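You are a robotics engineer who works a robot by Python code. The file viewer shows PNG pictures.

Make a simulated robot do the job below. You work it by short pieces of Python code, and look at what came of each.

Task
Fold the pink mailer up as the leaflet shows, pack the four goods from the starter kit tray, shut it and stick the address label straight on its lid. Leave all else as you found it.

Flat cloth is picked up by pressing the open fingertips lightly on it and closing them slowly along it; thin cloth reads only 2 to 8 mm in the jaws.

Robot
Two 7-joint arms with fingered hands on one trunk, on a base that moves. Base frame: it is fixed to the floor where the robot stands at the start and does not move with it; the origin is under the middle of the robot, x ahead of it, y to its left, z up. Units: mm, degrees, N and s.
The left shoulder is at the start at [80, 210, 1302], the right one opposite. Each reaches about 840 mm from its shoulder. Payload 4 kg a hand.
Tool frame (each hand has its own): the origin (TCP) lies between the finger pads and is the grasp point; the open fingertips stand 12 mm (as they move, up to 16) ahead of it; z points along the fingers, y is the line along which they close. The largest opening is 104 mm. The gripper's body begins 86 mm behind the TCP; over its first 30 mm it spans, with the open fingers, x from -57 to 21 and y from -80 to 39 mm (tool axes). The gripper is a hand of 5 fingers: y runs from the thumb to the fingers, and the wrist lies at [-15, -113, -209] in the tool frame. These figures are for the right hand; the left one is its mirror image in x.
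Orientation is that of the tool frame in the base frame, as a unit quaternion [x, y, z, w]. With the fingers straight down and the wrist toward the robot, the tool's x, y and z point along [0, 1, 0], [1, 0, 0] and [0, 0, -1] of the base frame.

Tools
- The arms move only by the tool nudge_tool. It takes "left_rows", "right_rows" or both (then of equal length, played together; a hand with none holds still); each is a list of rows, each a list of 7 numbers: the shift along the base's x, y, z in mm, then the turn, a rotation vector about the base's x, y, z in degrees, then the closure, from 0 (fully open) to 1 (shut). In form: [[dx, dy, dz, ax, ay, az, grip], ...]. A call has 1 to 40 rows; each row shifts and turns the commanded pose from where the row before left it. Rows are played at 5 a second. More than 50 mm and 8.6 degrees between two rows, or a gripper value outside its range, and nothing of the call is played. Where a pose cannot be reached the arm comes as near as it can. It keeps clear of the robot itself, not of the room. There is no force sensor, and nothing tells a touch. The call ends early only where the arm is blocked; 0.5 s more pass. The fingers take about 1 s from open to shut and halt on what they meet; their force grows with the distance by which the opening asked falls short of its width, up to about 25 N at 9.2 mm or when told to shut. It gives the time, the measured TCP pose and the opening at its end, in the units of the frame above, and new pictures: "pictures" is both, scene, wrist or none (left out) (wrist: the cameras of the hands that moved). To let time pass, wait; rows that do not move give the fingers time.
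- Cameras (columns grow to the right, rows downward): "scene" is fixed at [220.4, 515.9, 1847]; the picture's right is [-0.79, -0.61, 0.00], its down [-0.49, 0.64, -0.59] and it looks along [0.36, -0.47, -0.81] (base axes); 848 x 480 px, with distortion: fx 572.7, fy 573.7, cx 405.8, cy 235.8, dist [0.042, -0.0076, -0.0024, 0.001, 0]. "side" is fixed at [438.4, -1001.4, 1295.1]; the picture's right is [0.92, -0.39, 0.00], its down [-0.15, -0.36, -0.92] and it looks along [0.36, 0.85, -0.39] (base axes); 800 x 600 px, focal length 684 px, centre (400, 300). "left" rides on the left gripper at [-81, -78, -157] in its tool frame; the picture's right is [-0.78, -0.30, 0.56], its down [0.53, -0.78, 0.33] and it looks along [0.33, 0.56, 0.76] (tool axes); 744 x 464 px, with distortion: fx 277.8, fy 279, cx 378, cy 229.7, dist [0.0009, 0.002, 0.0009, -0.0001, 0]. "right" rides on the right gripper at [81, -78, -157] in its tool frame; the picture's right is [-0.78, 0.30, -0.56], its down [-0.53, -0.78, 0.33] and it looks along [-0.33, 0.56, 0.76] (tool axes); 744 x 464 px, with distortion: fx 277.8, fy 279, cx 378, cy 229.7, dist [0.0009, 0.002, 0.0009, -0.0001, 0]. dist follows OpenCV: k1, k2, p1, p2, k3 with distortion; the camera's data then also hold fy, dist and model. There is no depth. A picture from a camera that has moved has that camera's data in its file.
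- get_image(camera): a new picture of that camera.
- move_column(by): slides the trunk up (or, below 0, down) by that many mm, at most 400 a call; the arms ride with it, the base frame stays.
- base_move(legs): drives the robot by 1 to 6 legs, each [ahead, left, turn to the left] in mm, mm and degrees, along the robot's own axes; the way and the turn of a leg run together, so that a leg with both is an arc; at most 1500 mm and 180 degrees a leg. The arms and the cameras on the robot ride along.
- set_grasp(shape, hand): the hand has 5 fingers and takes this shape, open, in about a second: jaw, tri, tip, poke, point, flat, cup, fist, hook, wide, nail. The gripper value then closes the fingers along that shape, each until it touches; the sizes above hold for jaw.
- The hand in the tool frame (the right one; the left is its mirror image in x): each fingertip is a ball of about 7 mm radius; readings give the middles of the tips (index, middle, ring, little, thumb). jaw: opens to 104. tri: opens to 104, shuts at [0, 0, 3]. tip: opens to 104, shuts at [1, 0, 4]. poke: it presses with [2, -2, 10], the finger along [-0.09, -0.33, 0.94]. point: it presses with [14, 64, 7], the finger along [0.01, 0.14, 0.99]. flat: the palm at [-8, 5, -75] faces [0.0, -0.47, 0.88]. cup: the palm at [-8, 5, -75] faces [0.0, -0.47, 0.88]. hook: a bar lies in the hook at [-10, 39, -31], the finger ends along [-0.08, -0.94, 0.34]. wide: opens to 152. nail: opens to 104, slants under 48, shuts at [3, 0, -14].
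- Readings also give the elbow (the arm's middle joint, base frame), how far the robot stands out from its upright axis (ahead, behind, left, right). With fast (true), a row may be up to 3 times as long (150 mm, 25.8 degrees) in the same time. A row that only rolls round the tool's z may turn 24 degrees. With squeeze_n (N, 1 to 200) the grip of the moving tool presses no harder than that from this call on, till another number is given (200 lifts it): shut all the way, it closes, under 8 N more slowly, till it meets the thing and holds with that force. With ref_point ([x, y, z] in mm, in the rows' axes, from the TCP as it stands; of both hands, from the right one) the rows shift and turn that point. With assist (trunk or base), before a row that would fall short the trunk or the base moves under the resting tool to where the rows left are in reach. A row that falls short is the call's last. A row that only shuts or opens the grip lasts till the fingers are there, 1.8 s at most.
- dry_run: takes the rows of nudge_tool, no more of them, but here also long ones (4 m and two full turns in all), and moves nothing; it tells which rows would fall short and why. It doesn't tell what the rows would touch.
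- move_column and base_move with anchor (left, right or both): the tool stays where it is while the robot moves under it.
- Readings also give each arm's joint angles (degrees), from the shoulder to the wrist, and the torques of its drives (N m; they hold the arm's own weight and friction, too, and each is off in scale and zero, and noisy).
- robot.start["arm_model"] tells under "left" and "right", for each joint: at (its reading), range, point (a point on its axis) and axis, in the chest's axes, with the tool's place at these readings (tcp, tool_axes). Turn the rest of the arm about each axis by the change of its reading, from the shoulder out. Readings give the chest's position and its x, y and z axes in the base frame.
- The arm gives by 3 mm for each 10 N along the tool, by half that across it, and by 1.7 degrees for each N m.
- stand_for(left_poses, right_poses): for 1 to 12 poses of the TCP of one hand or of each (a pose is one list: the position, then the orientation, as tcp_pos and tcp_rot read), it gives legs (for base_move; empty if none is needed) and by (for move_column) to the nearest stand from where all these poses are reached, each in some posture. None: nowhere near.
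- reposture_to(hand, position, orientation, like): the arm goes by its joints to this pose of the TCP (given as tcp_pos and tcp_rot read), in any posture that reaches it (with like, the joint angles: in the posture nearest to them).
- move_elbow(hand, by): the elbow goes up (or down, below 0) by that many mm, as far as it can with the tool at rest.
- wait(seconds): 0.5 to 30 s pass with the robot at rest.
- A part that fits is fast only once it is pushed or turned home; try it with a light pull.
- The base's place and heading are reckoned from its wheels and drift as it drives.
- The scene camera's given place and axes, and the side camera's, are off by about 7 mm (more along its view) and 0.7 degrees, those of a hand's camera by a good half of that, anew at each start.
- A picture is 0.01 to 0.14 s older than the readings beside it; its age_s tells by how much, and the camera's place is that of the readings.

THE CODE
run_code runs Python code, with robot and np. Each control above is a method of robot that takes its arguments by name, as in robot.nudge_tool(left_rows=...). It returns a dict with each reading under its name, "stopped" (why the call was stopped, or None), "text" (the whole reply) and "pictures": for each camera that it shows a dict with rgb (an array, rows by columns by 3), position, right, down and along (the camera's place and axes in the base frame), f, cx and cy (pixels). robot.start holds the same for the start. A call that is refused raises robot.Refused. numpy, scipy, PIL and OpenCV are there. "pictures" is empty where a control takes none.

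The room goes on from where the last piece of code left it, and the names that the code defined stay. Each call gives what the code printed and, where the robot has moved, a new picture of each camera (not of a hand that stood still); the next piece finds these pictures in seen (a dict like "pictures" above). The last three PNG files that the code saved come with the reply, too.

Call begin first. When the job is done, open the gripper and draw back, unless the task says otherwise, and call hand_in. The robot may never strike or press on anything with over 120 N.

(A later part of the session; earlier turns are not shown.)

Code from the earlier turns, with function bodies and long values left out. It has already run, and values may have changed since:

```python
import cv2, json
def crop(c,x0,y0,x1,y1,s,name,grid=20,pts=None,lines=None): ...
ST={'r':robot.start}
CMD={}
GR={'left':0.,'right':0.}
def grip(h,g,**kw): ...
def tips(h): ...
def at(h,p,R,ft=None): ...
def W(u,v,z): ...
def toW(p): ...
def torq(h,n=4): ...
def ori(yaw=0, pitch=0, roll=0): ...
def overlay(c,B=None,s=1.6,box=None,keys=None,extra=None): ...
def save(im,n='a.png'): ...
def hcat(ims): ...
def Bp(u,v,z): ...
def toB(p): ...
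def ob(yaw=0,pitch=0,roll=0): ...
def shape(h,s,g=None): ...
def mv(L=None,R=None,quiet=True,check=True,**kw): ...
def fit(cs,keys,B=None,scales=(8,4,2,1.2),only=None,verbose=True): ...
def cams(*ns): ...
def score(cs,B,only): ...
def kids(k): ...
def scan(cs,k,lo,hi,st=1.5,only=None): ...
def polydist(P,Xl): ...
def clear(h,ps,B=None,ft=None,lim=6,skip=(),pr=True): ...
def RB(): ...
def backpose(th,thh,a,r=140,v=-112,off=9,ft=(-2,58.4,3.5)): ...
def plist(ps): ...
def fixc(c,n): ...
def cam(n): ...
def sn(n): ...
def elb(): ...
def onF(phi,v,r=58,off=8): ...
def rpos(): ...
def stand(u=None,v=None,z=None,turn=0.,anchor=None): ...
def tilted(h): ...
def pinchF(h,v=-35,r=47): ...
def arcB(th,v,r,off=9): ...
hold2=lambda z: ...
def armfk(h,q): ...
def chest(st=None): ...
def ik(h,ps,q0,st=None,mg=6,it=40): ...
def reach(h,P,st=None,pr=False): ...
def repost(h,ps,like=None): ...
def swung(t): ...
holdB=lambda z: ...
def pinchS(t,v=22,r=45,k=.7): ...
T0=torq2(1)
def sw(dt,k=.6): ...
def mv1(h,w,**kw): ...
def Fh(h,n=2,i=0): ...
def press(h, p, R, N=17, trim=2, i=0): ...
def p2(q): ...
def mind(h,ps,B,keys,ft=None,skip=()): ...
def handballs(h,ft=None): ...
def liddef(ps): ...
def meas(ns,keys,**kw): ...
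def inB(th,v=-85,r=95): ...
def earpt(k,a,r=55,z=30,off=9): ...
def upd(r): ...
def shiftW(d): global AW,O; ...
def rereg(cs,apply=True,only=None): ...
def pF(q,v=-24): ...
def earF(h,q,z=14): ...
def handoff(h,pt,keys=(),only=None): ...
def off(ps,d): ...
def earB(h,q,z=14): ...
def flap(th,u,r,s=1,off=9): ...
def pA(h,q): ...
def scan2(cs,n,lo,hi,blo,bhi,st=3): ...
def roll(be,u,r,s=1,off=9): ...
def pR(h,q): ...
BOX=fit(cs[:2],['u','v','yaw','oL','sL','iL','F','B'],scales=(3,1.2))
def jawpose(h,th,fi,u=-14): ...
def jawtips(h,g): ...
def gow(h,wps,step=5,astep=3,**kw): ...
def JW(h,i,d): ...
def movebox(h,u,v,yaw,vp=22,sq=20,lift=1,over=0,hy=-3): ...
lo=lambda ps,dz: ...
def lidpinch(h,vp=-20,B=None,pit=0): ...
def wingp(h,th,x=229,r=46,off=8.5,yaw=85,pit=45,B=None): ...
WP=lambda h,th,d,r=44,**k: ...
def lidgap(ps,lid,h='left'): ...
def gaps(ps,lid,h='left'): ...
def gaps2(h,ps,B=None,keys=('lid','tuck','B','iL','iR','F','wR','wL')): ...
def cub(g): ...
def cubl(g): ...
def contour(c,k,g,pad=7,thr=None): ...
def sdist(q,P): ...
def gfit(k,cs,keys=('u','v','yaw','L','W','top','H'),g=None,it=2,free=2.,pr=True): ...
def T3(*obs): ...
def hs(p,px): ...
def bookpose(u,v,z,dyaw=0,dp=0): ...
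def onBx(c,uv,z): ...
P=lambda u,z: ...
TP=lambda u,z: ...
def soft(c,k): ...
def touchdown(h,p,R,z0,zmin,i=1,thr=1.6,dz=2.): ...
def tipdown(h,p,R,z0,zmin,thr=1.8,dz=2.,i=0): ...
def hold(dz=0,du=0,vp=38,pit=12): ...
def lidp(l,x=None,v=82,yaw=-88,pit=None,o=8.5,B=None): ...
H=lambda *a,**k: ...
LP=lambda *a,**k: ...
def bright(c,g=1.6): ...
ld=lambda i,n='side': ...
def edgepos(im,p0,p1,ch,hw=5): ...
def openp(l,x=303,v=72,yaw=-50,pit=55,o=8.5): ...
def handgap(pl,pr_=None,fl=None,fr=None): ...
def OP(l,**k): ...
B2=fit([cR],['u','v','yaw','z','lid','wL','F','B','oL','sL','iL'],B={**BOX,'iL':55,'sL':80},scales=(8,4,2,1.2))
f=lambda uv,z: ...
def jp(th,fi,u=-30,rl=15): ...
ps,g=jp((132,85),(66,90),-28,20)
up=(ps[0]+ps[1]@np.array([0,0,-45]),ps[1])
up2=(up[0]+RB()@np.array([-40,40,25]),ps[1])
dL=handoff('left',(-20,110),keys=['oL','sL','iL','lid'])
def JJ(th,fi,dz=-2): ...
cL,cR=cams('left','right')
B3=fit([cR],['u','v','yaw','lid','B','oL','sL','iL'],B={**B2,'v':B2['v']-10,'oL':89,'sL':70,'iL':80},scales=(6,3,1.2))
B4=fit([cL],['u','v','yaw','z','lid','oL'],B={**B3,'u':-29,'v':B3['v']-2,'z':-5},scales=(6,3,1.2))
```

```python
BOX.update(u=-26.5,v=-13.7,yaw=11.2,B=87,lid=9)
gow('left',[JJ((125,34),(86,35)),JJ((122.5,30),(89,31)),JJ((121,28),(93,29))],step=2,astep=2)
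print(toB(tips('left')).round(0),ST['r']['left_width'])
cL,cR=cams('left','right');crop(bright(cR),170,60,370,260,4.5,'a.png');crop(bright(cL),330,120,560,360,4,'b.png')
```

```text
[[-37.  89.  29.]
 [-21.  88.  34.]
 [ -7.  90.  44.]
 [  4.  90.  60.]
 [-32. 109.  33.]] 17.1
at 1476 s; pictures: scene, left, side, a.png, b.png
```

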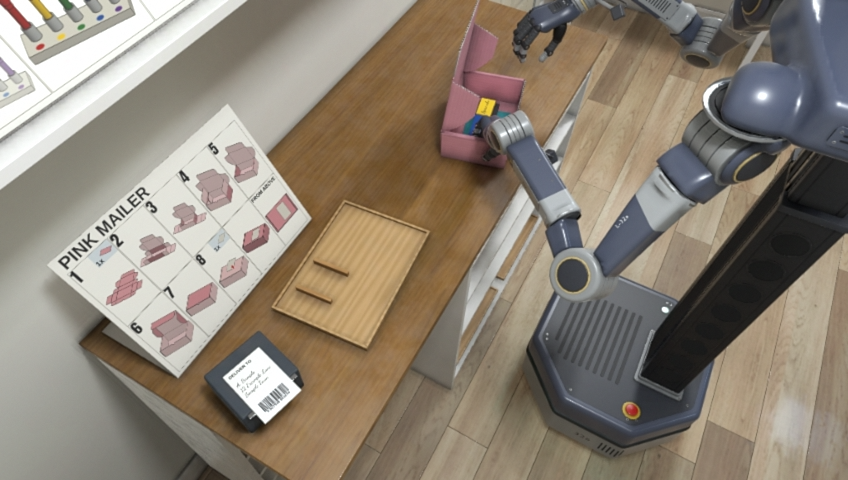

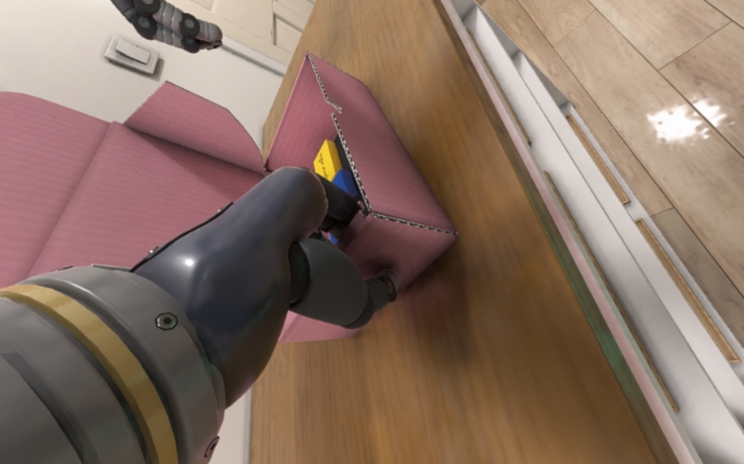

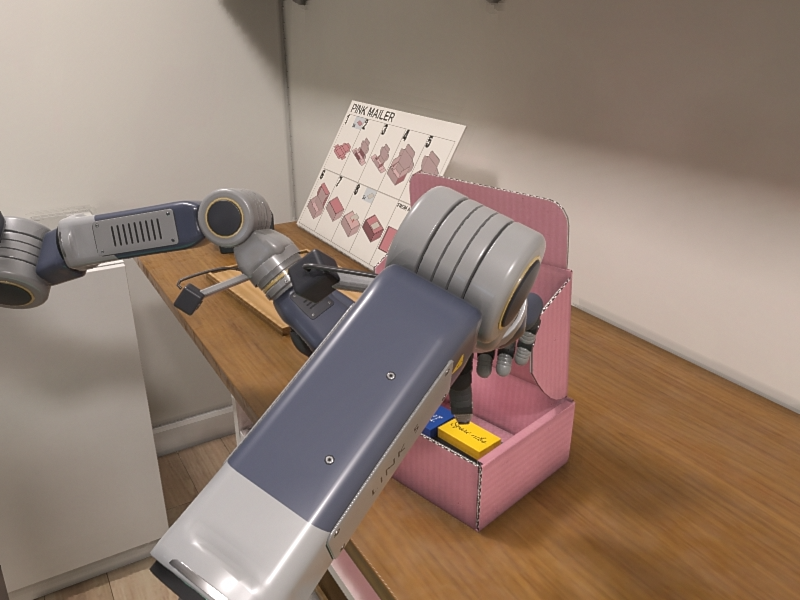

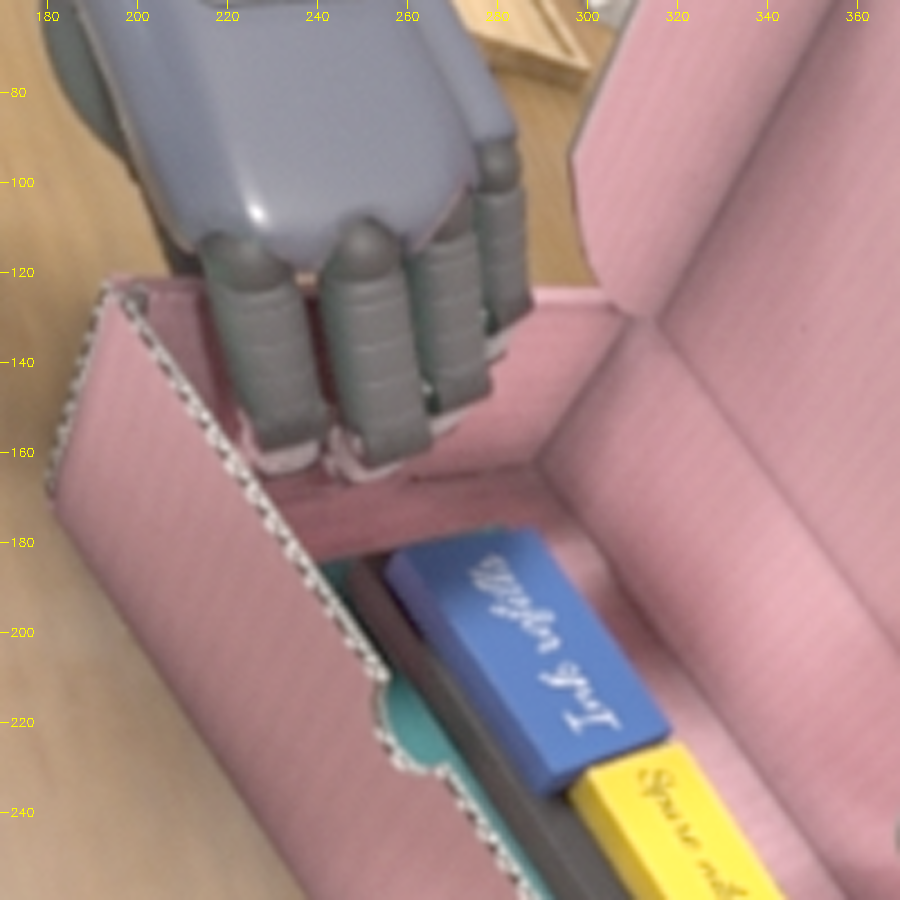

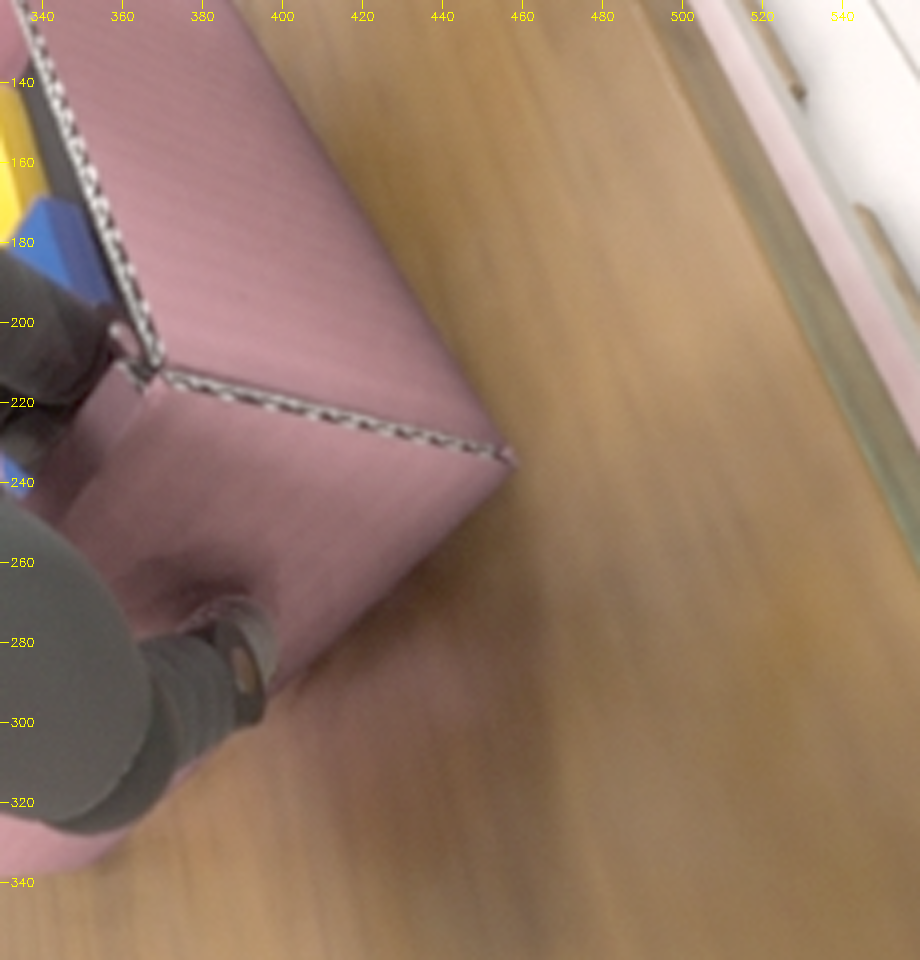

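```python
upd(robot.wait(seconds=.5));print(toB(tips('left')).round(0),ST['r']['left_width'],GR)
c0=cam('right')
grip('left',1.0,squeeze_n=25);upd(robot.wait(seconds=.5));print(toB(tips('left')).round(0),ST['r']['left_width'])
c1=cam('right');cL=cam('left')
B3=fit([c1],['u','v','yaw','lid','oL','sL'],B={**B3,'v':B3['v']-12,'B':88,'lid':9,'oL':90,'sL':88,'iL':92},scales=(6,3,1.2))
save(hcat([cv2.resize(bright(c)['rgb'][100:200,180:330],None,fx=4,fy=4,interpolation=cv2.INTER_CUBIC) for c in (c0,c1)]),'a.png')
crop(bright(cL),340,180,400,240,12,'b.png')
```

```text
[[-36.  92.  26.]
 [-20.  92.  33.]
 [ -5.  91.  43.]
 [  5.  93.  58.]
 [-30. 114.  30.]] 13.5 {'left': 0.8469282839709632, 'right': 0.62}
left width 9.7 [[-5.4, 13.1, 2.9], [11.5, 13.0, 3.7], [27.4, 13.6, 0.6], [43.3, 11.7, -11.5], [0.0, -5.6, 0.4]]
[[-34.  93.  26.]
 [-18.  93.  32.]
 [ -4.  93.  40.]
 [  6.  95.  58.]
 [-30. 112.  30.]] 9.5
{'u': -20.9, 'v': -22.8, 'yaw': 12.5, 'lid': 12.2, 'oL': 88.5, 'sL': 90.1} med 0.96 [495]
at 1478 s; pictures: scene, left, side, a.png, b.png
```

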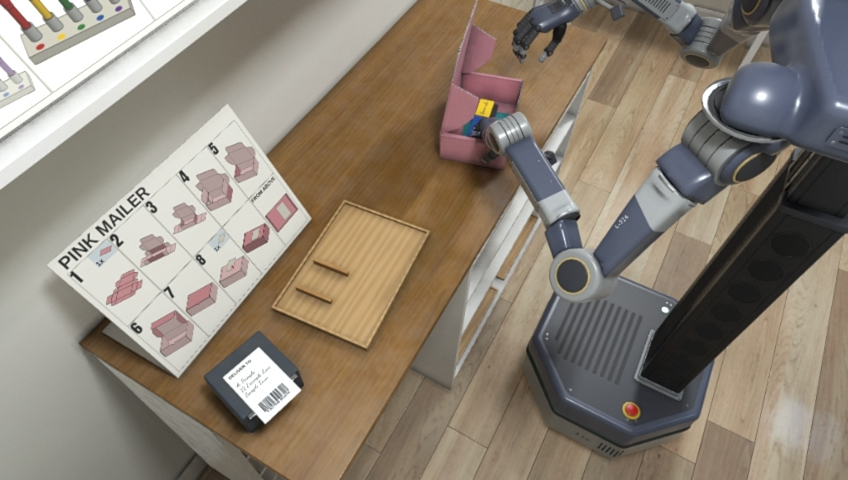

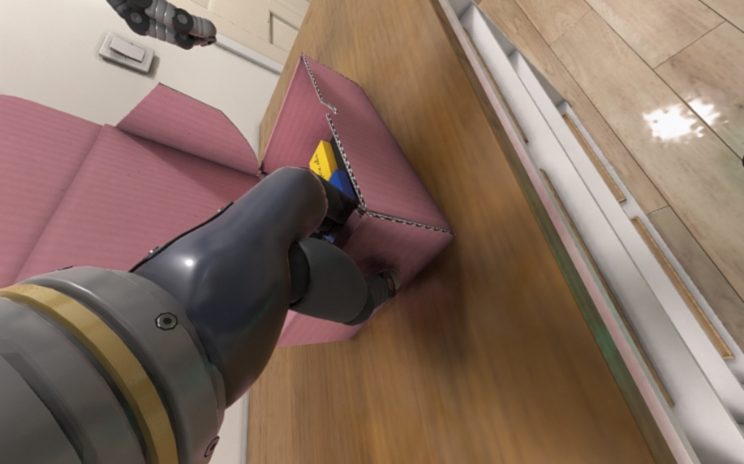

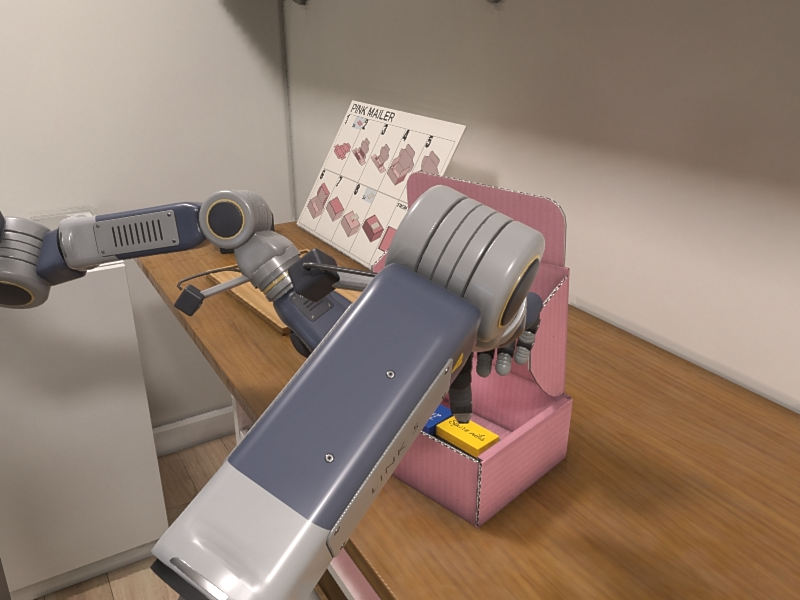

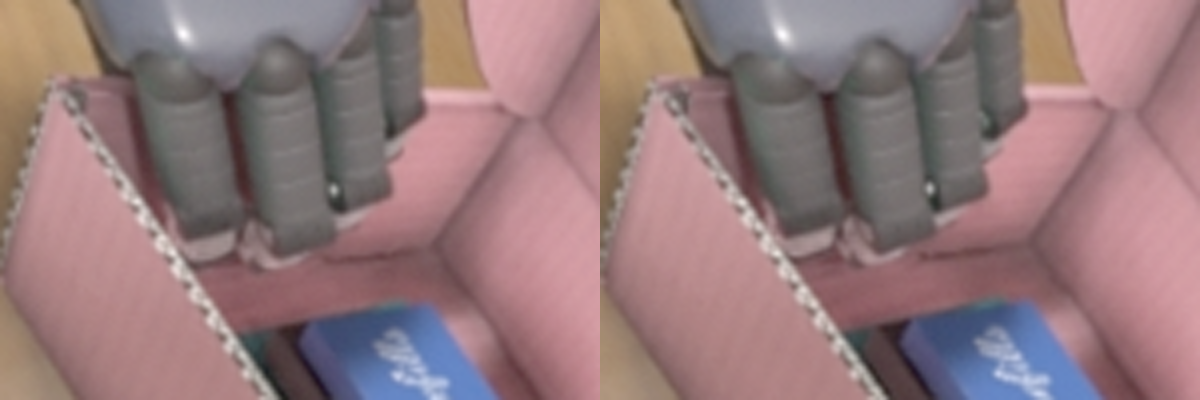

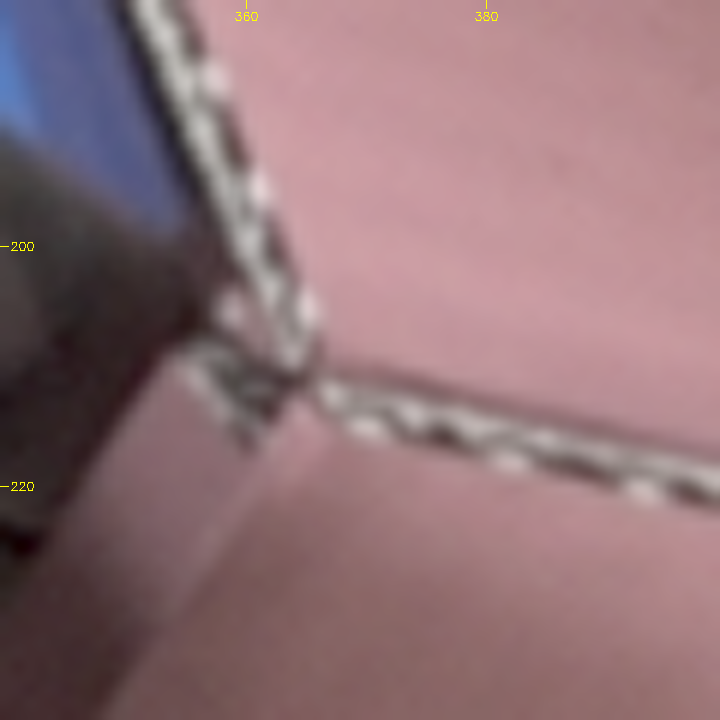

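```python
T0['left']=torq('left',1)
mv1('left',(CMD['left'][0]-[0,0,7],None),step=1.5);print(Fh('left',1),ST['r']['left_width'])
c0=cam('right')
grip('left',.76);upd(robot.wait(seconds=.5));c1=cam('right')
grip('left',.66)
p,R=CMD['left'];mv1('left',[(p+R@np.array([0,0,-70]),R),(p+R@np.array([0,0,-85])+RB()@np.array([-10,20,0]),R)],step=10)
c2=cam('right');cL=cam('left')
save(np.vstack([hcat([cv2.resize(bright(c)['rgb'][100:200,180:330],None,fx=4,fy=4,interpolation=cv2.INTER_CUBIC) for c in cc]) for cc in((c0,c1),(c2,c2))]),'a.png')
```

```text
[ -1.8  -0.4 -11.2] 9.5
left width 25.8 [[-5.9, 19.1, 3.5], [11.4, 20.1, 3.8], [27.1, 20.4, 0.4], [42.7, 21.2, -12.7], [0.1, -19.7, 3.2]]
left width 36.3 [[-5.9, 24.5, 4.2], [11.4, 26.2, 4.6], [27.5, 24.9, 0.4], [43.0, 27.4, -12.5], [0.1, -26.2, 3.4]]
at 1485 s; pictures: scene, left, side, a.png
```

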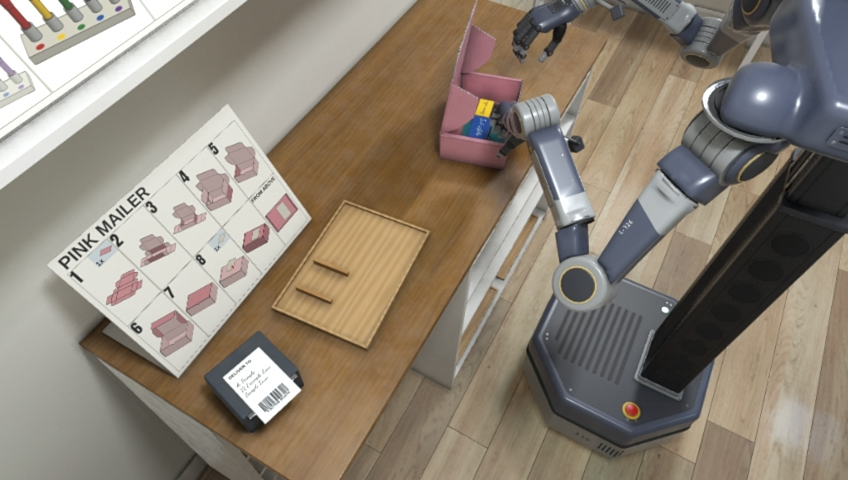

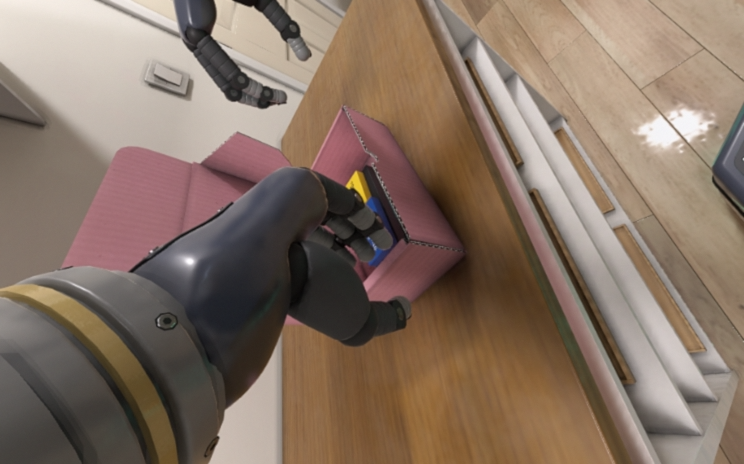

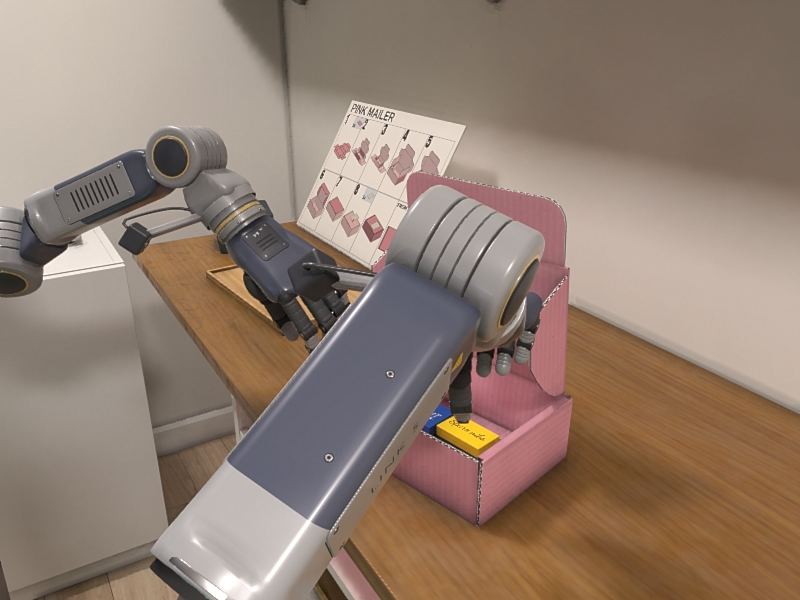

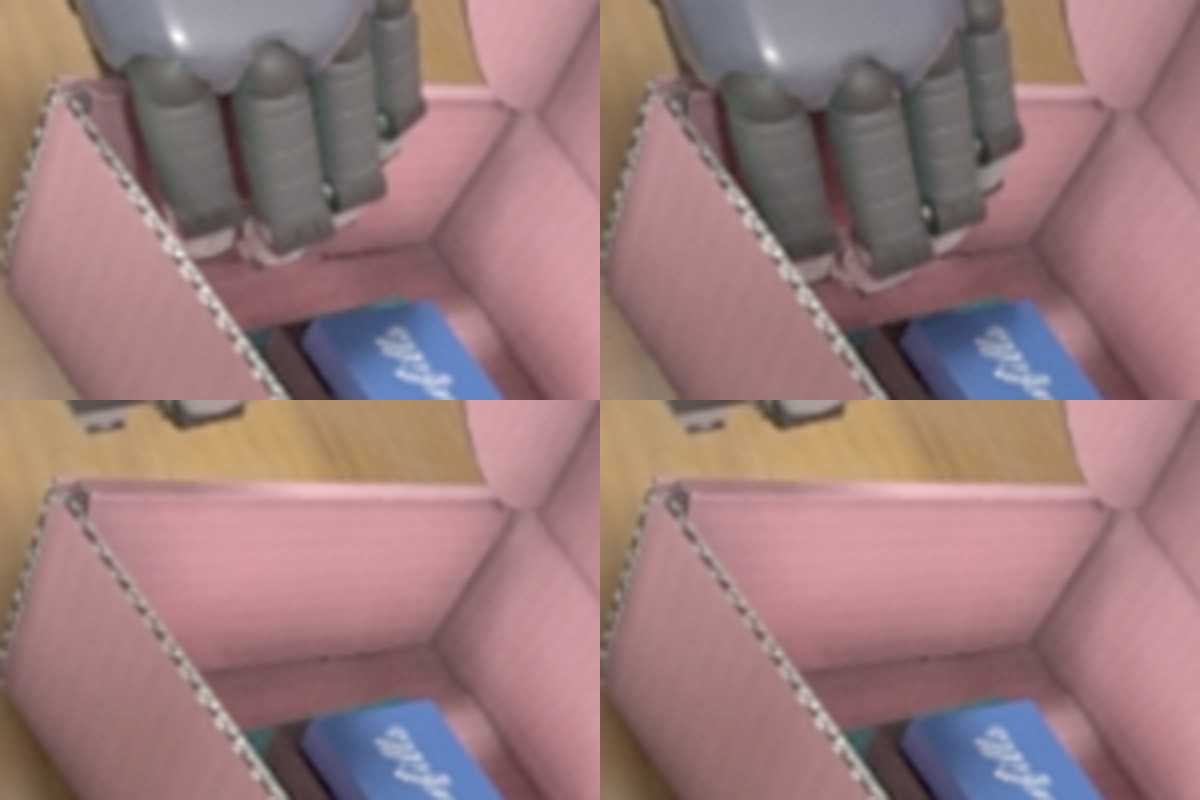

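```python
BOX.update(u=-21,v=-24,yaw=12.5,B=89,F=89,lid=11,oL=90,sL=90,iL=90)
mv1('left',[(W(-130,230,170),ori(-60,25))],step=25)
mv1('right',[(W(-200,-90,150),ori(15,15))],step=25)
cL,cR,cS,cC=cams('left','right','side','scene')
for c in (cL,cR): fit([c],['u','v','yaw','z','lid','B','F'],scales=(6,3,1.2))
B1=fit([cS],['u','v','yaw','lid','B','F','wL','wR','tuck'],scales=(6,3,1.2))
save(np.vstack([cv2.resize(ld(1699)[320:415,275:405],None,fx=7,fy=7,interpolation=cv2.INTER_CUBIC),cv2.resize(cS['rgb'][325:420,300:430],None,fx=7,fy=7,interpolation=cv2.INTER_CUBIC)]),'a.png')
```

```text
{'u': -23.3, 'v': -21.9, 'yaw': 14.1, 'z': -0.0, 'lid': 6.8, 'B': 88.2, 'F': 86.8} med 0.61 [645]
{'u': -22.5, 'v': -18.3, 'yaw': 13.8, 'z': 1.1, 'lid': 17.2, 'B': 80.5, 'F': 88.3} med 0.42 [468]
{'u': -20.6, 'v': -23.0, 'yaw': 14.5, 'lid': 8.5, 'B': 87.7, 'F': 85.6, 'wL': 93.9, 'wR': 93.6, 'tuck': 4.9} med 0.64 [621]
at 1488 s; pictures: scene, right, left, side, a.png
```

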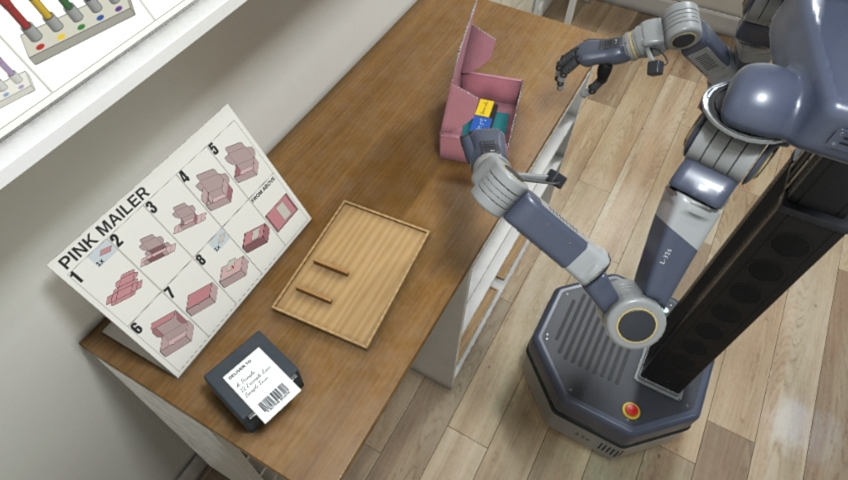

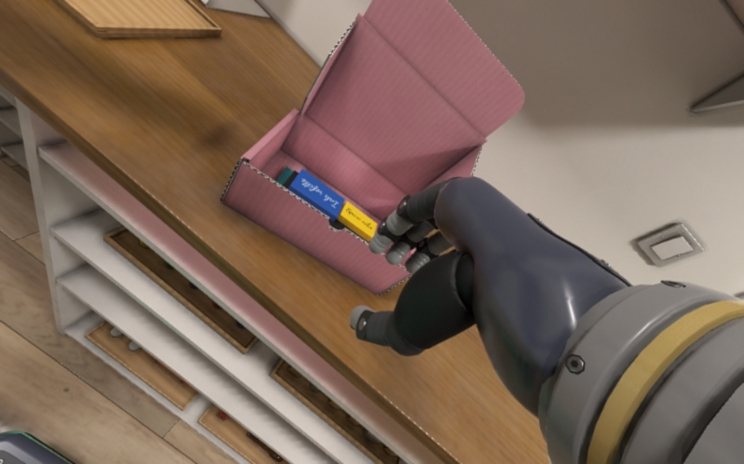

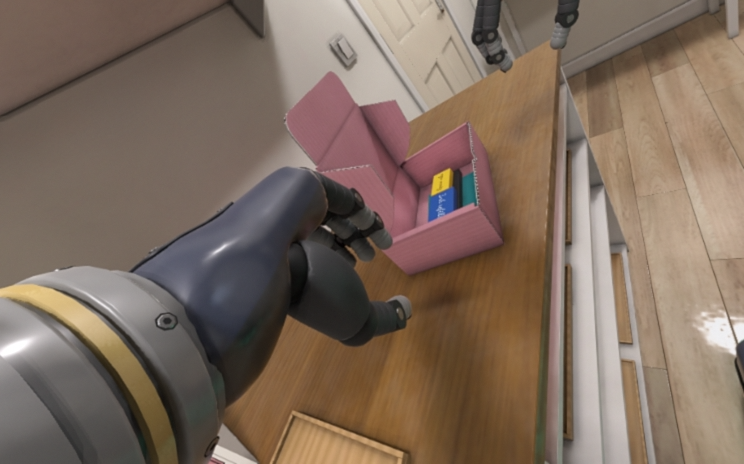

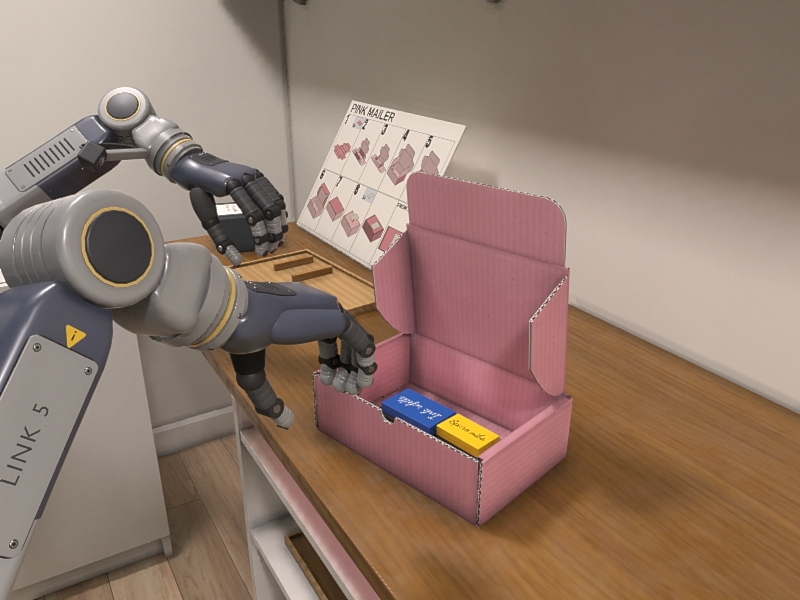

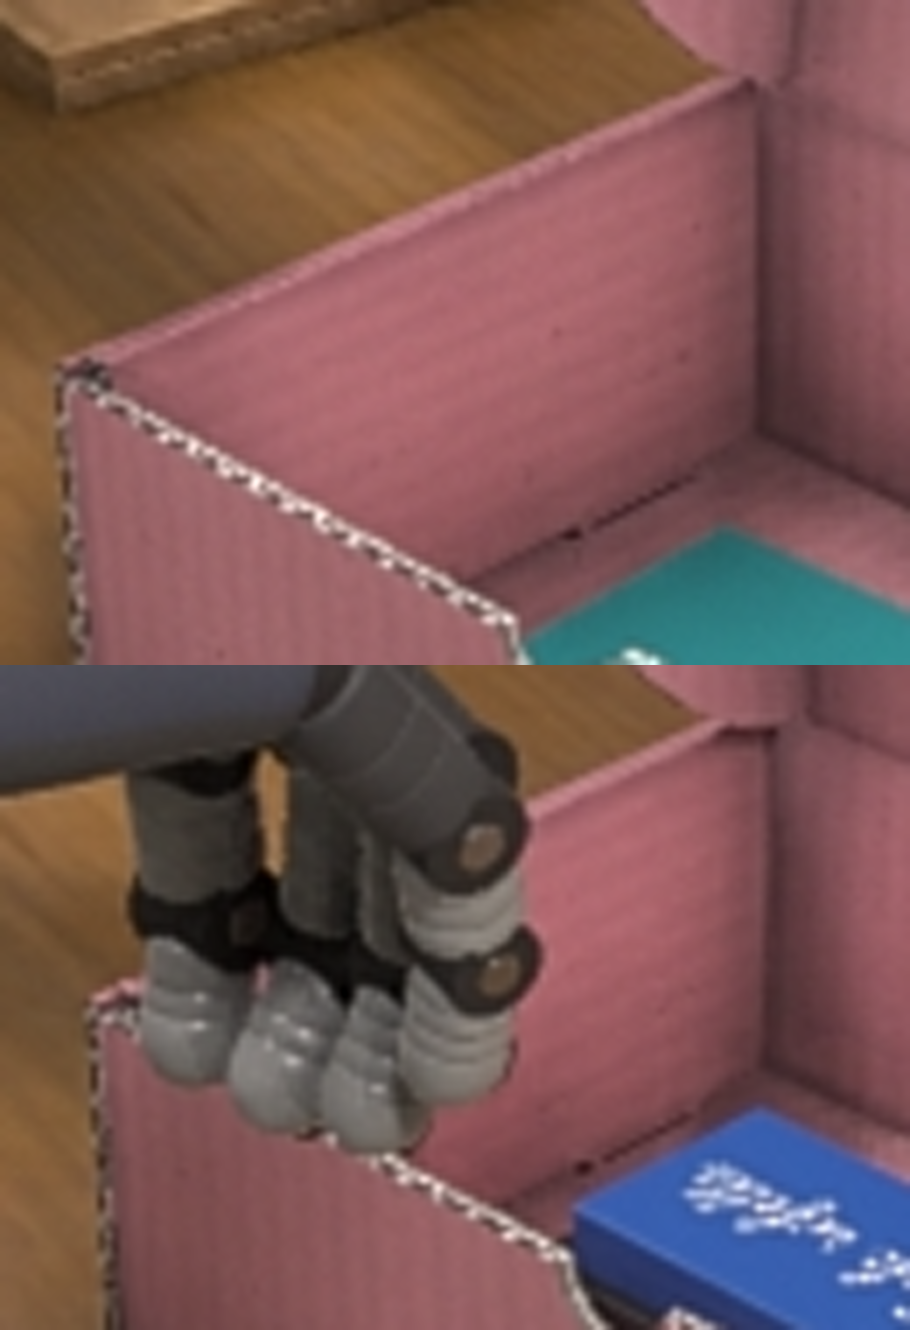

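```python
BOX.update(u=-22,v=-21.5,yaw=14.2,lid=8.5,B=87.7,F=86.5,wL=93.5,wR=93.5,tuck=4)
shape('left','point');shape('right','point')
RL=ob(-70,20);RR=ob(70,20)
pl=Bp(-22,109,82.5);pr_=Bp(-22,-109,82.5)
for dz in (30,0): print(clear('left',at('left',pl+[0,0,dz],RL),BOX,lim=12,pr=False),'|',clear('right',at('right',pr_+[0,0,dz],RR),BOX,lim=12,pr=False))
mv(L=[at('left',Bp(-50,150,150),RL),at('left',pl+[0,0,22],RL)],R=[at('right',Bp(-80,-150,150),RR),at('right',pr_+[0,0,22],RR)],step=25)
dL=handoff('left',(-22,109),keys=['lid']);dR=handoff('right',(-22,-109),keys=['lid'])
print(toB(tips('left')[0]),toB(tips('right')[0]))
cL,cR=cams('left','right')
save(hcat([overlay(cL,s=3,box=(300,100,500,330)),overlay(cR,s=3,box=(260,100,460,330))]),'a.png')
```

```text
left point 0.0 [[-14.6, 63.5, 0.1], [10.4, -6.7, -58.0], [25.4, -9.0, -62.2], [37.5, -10.5, -65.9], [-17.8, 31.3, -27.7]]
right point 96.3 [[13.3, 62.5, 0.2], [-9.8, -6.7, -57.4], [-25.6, -10.0, -63.5], [-37.2, -10.3, -66.5], [18.4, 31.8, -27.4]]
 | 
eFL/indexD:8 oL/indexD:3 sL/indexD:0 iL/indexD:2 | eFR/indexD:8 oR/indexD:3 sR/indexD:0 iR/indexD:2
{'u': -21.3, 'v': -23.0, 'yaw': 14.2, 'z': -3.6, 'lid': 8.1} med 0.58 [561]
offset left [ 0.3 -1.7 -4.6]
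{'u': -22.9, 'v': -22.9, 'yaw': 15.0, 'z': -4.0, 'lid': 7.6} med 0.71 [569]
offset right [ 0.4 -1.4 -5. ]
[-21.2 109.2 106.4] [ -20.2 -107.   106.8]
at 1497 s; pictures: scene, right, left, side, a.png
```

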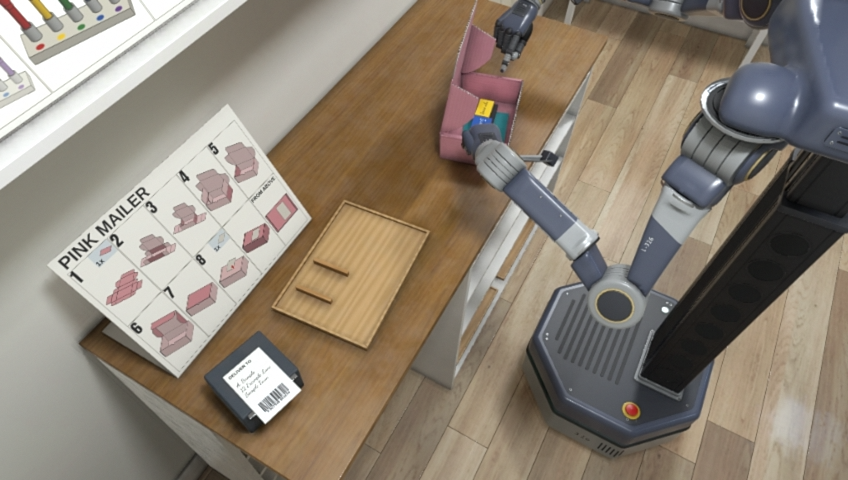

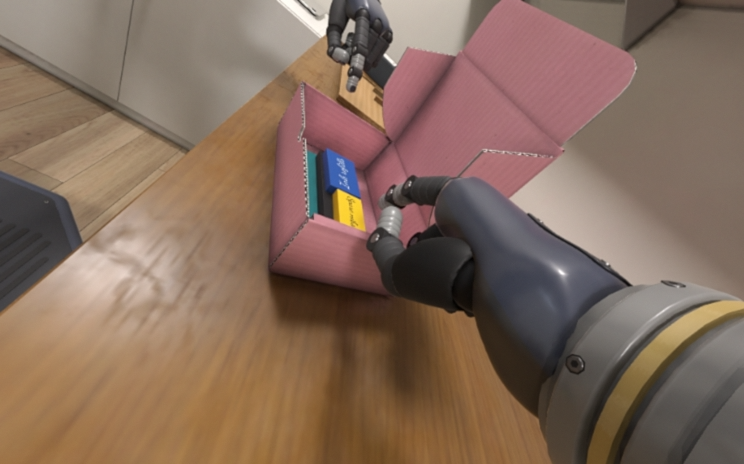

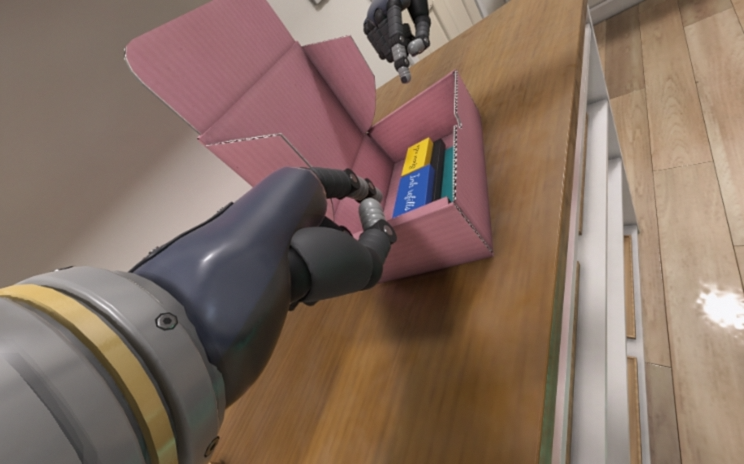

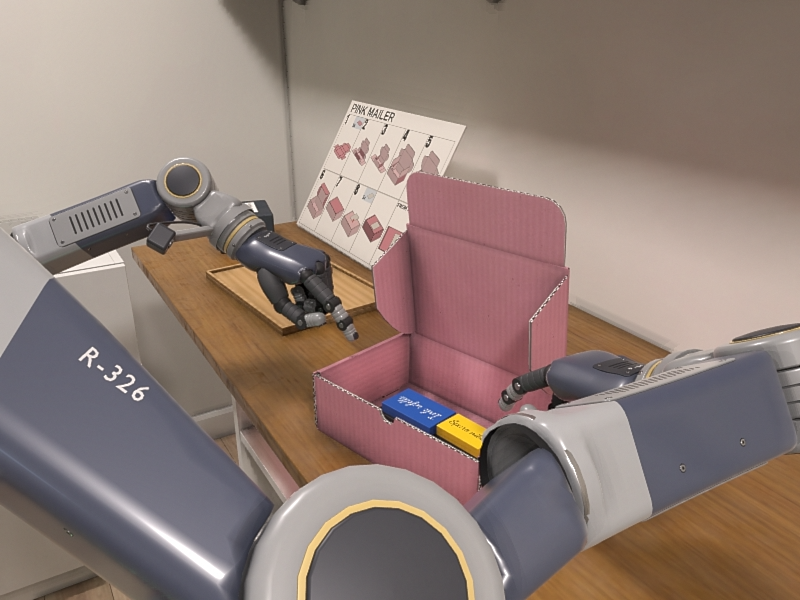

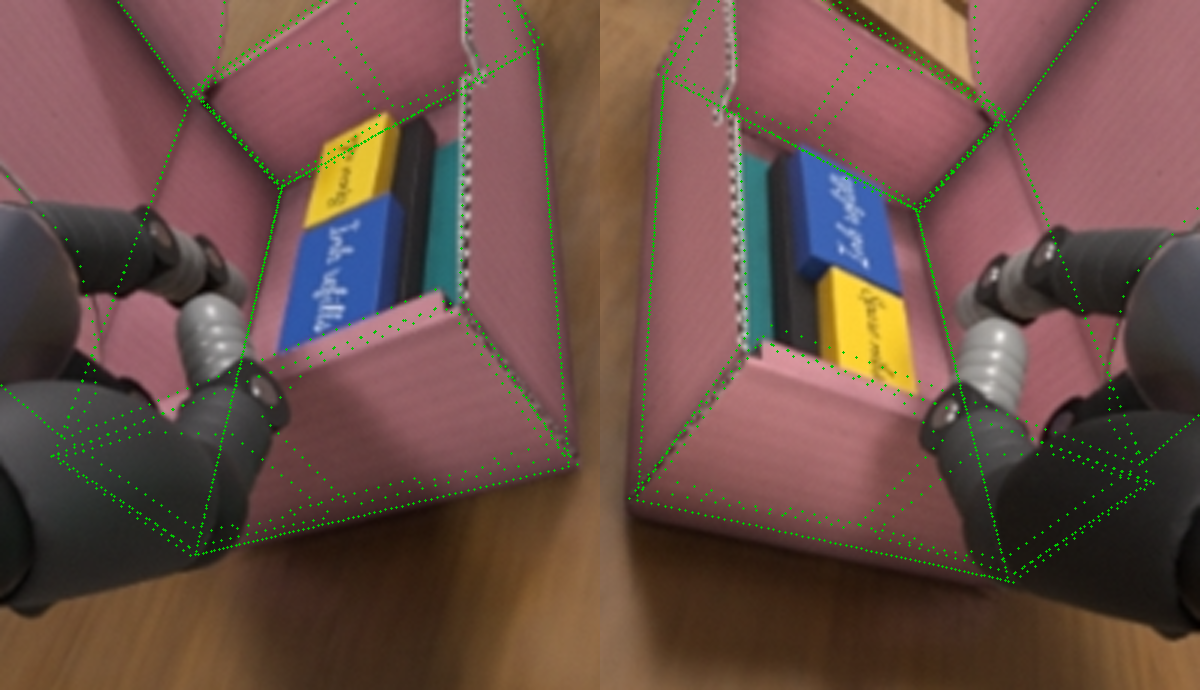

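```python
def seat(h,v,R):
    p=toW(Bp(-22,v,0));z=tipdown(h,p[:2],R,92,74,thr=1.5)
    for k in range(4):
        z-=2;mv1(h,at(h,W(p[0],p[1],z),R),step=2,check=False);F=Fh(h,1);print(z,F,toB(tips(h)[0]))
        if F[2]<-9: break
    return p,z
cS0=cam('side')
p,z=seat('left',110,RL)
cS1,cR1=cams('side','right')
mv1('left',at('left',W(p[0],p[1],110),RL),step=6)
cS2=cam('side')
save(hcat([cv2.resize(c['rgb'][325:420,305:415],None,fx=4,fy=4,interpolation=cv2.INTER_CUBIC) for c in (cS0,cS1,cS2)]),'a.png')
for c in (cS0,cS1,cS2): print(edgepos(c['rgb'],(365,352),(395,338),'b',3.5))
```

```text
touch z 80.0 [-0.3 -0.6 -2.7] [-68.5  80.   81.6]
78.0 [-0.8 -0.4 -5.3] [-19.4 107.9  81.3]
76.0 [-0.5 -0.5 -6.9] [-20.4 109.1  80. ]
74.0 [-1.6  1.4 -7.9] [-20.8 109.4  82.6]
72.0 [ -0.7   1.1 -10.1] [-20.6 108.5  78.3]
-3.1924966066574125
-3.2306627936243473
-3.241330029442646
at 1514 s; pictures: scene, left, side, a.png
```

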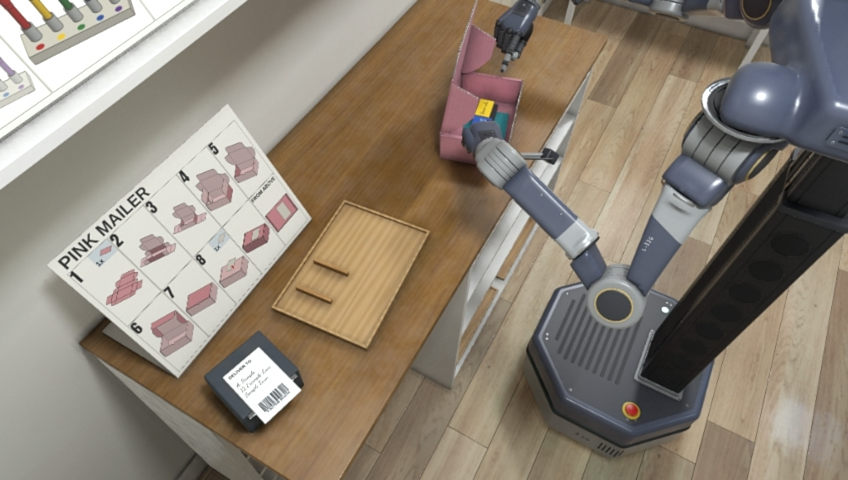

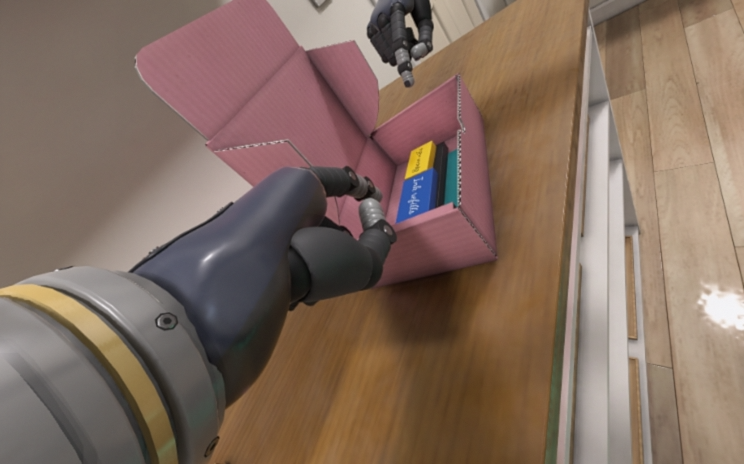

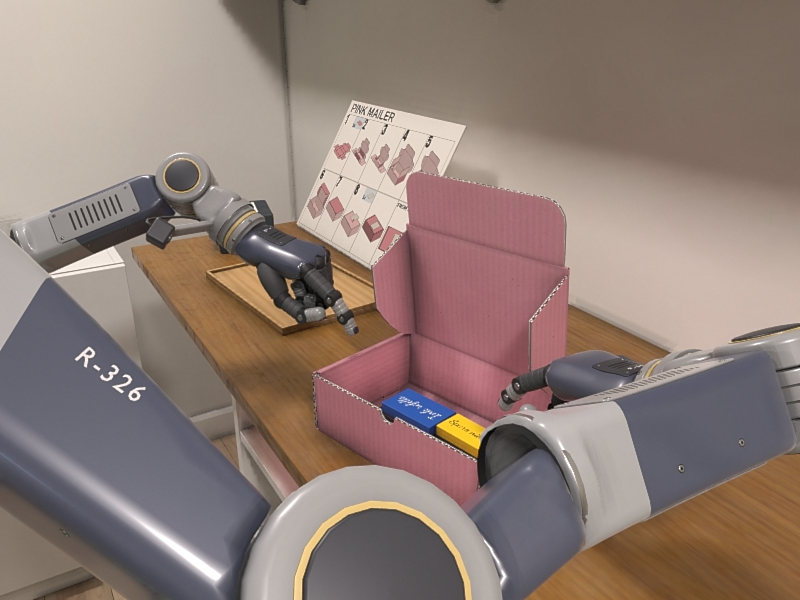

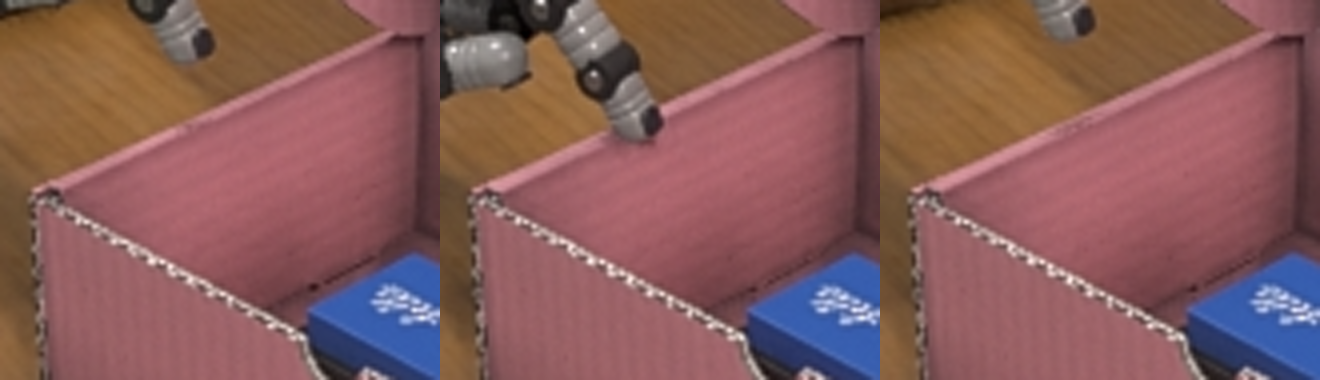

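```python
cL0=cam('left')
p2_,z2=seat('right',-113.5,RR)
cL1=cam('left')
z2-=5;mv1('right',at('right',W(p2_[0],p2_[1],z2),RR),step=2,check=False);print(Fh('right',1))
cL2=cam('left')
mv1('right',at('right',W(p2_[0],p2_[1],110),RR),step=6)
cL3=cam('left')
save(np.vstack([hcat([cv2.resize(bright(c)['rgb'][60:175,360:475],None,fx=5,fy=5,interpolation=cv2.INTER_CUBIC) for c in cc]) for cc in((cL0,cL1),(cL2,cL3))]),'a.png')
mv1('left',at('left',W(p[0],p[1],84),RL),step=6);T0['left']=torq('left',1)
mv1('left',at('left',W(p[0],p[1],66),RL),step=2);print(Fh('left',1));cS3=cam('side')
mv1('left',at('left',W(p[0],p[1],110),RL),step=6);cS4=cam('side')
save(np.vstack([hcat([cv2.resize(c['rgb'][330:410,345:415],None,fx=7,fy=7,interpolation=cv2.INTER_CUBIC) for c in cc]) for cc in((cS0,cS2),(cS3,cS4))]),'b.png')
```

```text
touch z 76.0 [ 0.1 -1.5 -2.2] [ -15.2 -137.2   79.3]
74.0 [ 0.3 -0.5 -1.5] [ -22.  -111.2   76.3]
72.0 [ 0.2 -1.3 -1.6] [ -22.4 -112.5   74.1]
70.0 [ 0.2 -0.9 -2.1] [ -20.9 -112.5   72.6]
68.0 [ 0.4 -0.8 -2.5] [ -21.5 -112.1   70.8]
[ 0.1 -1.1 -2.5]
[  0.1  -2.2 -11.7]
at 1543 s; pictures: scene, right, side, a.png, b.png
```

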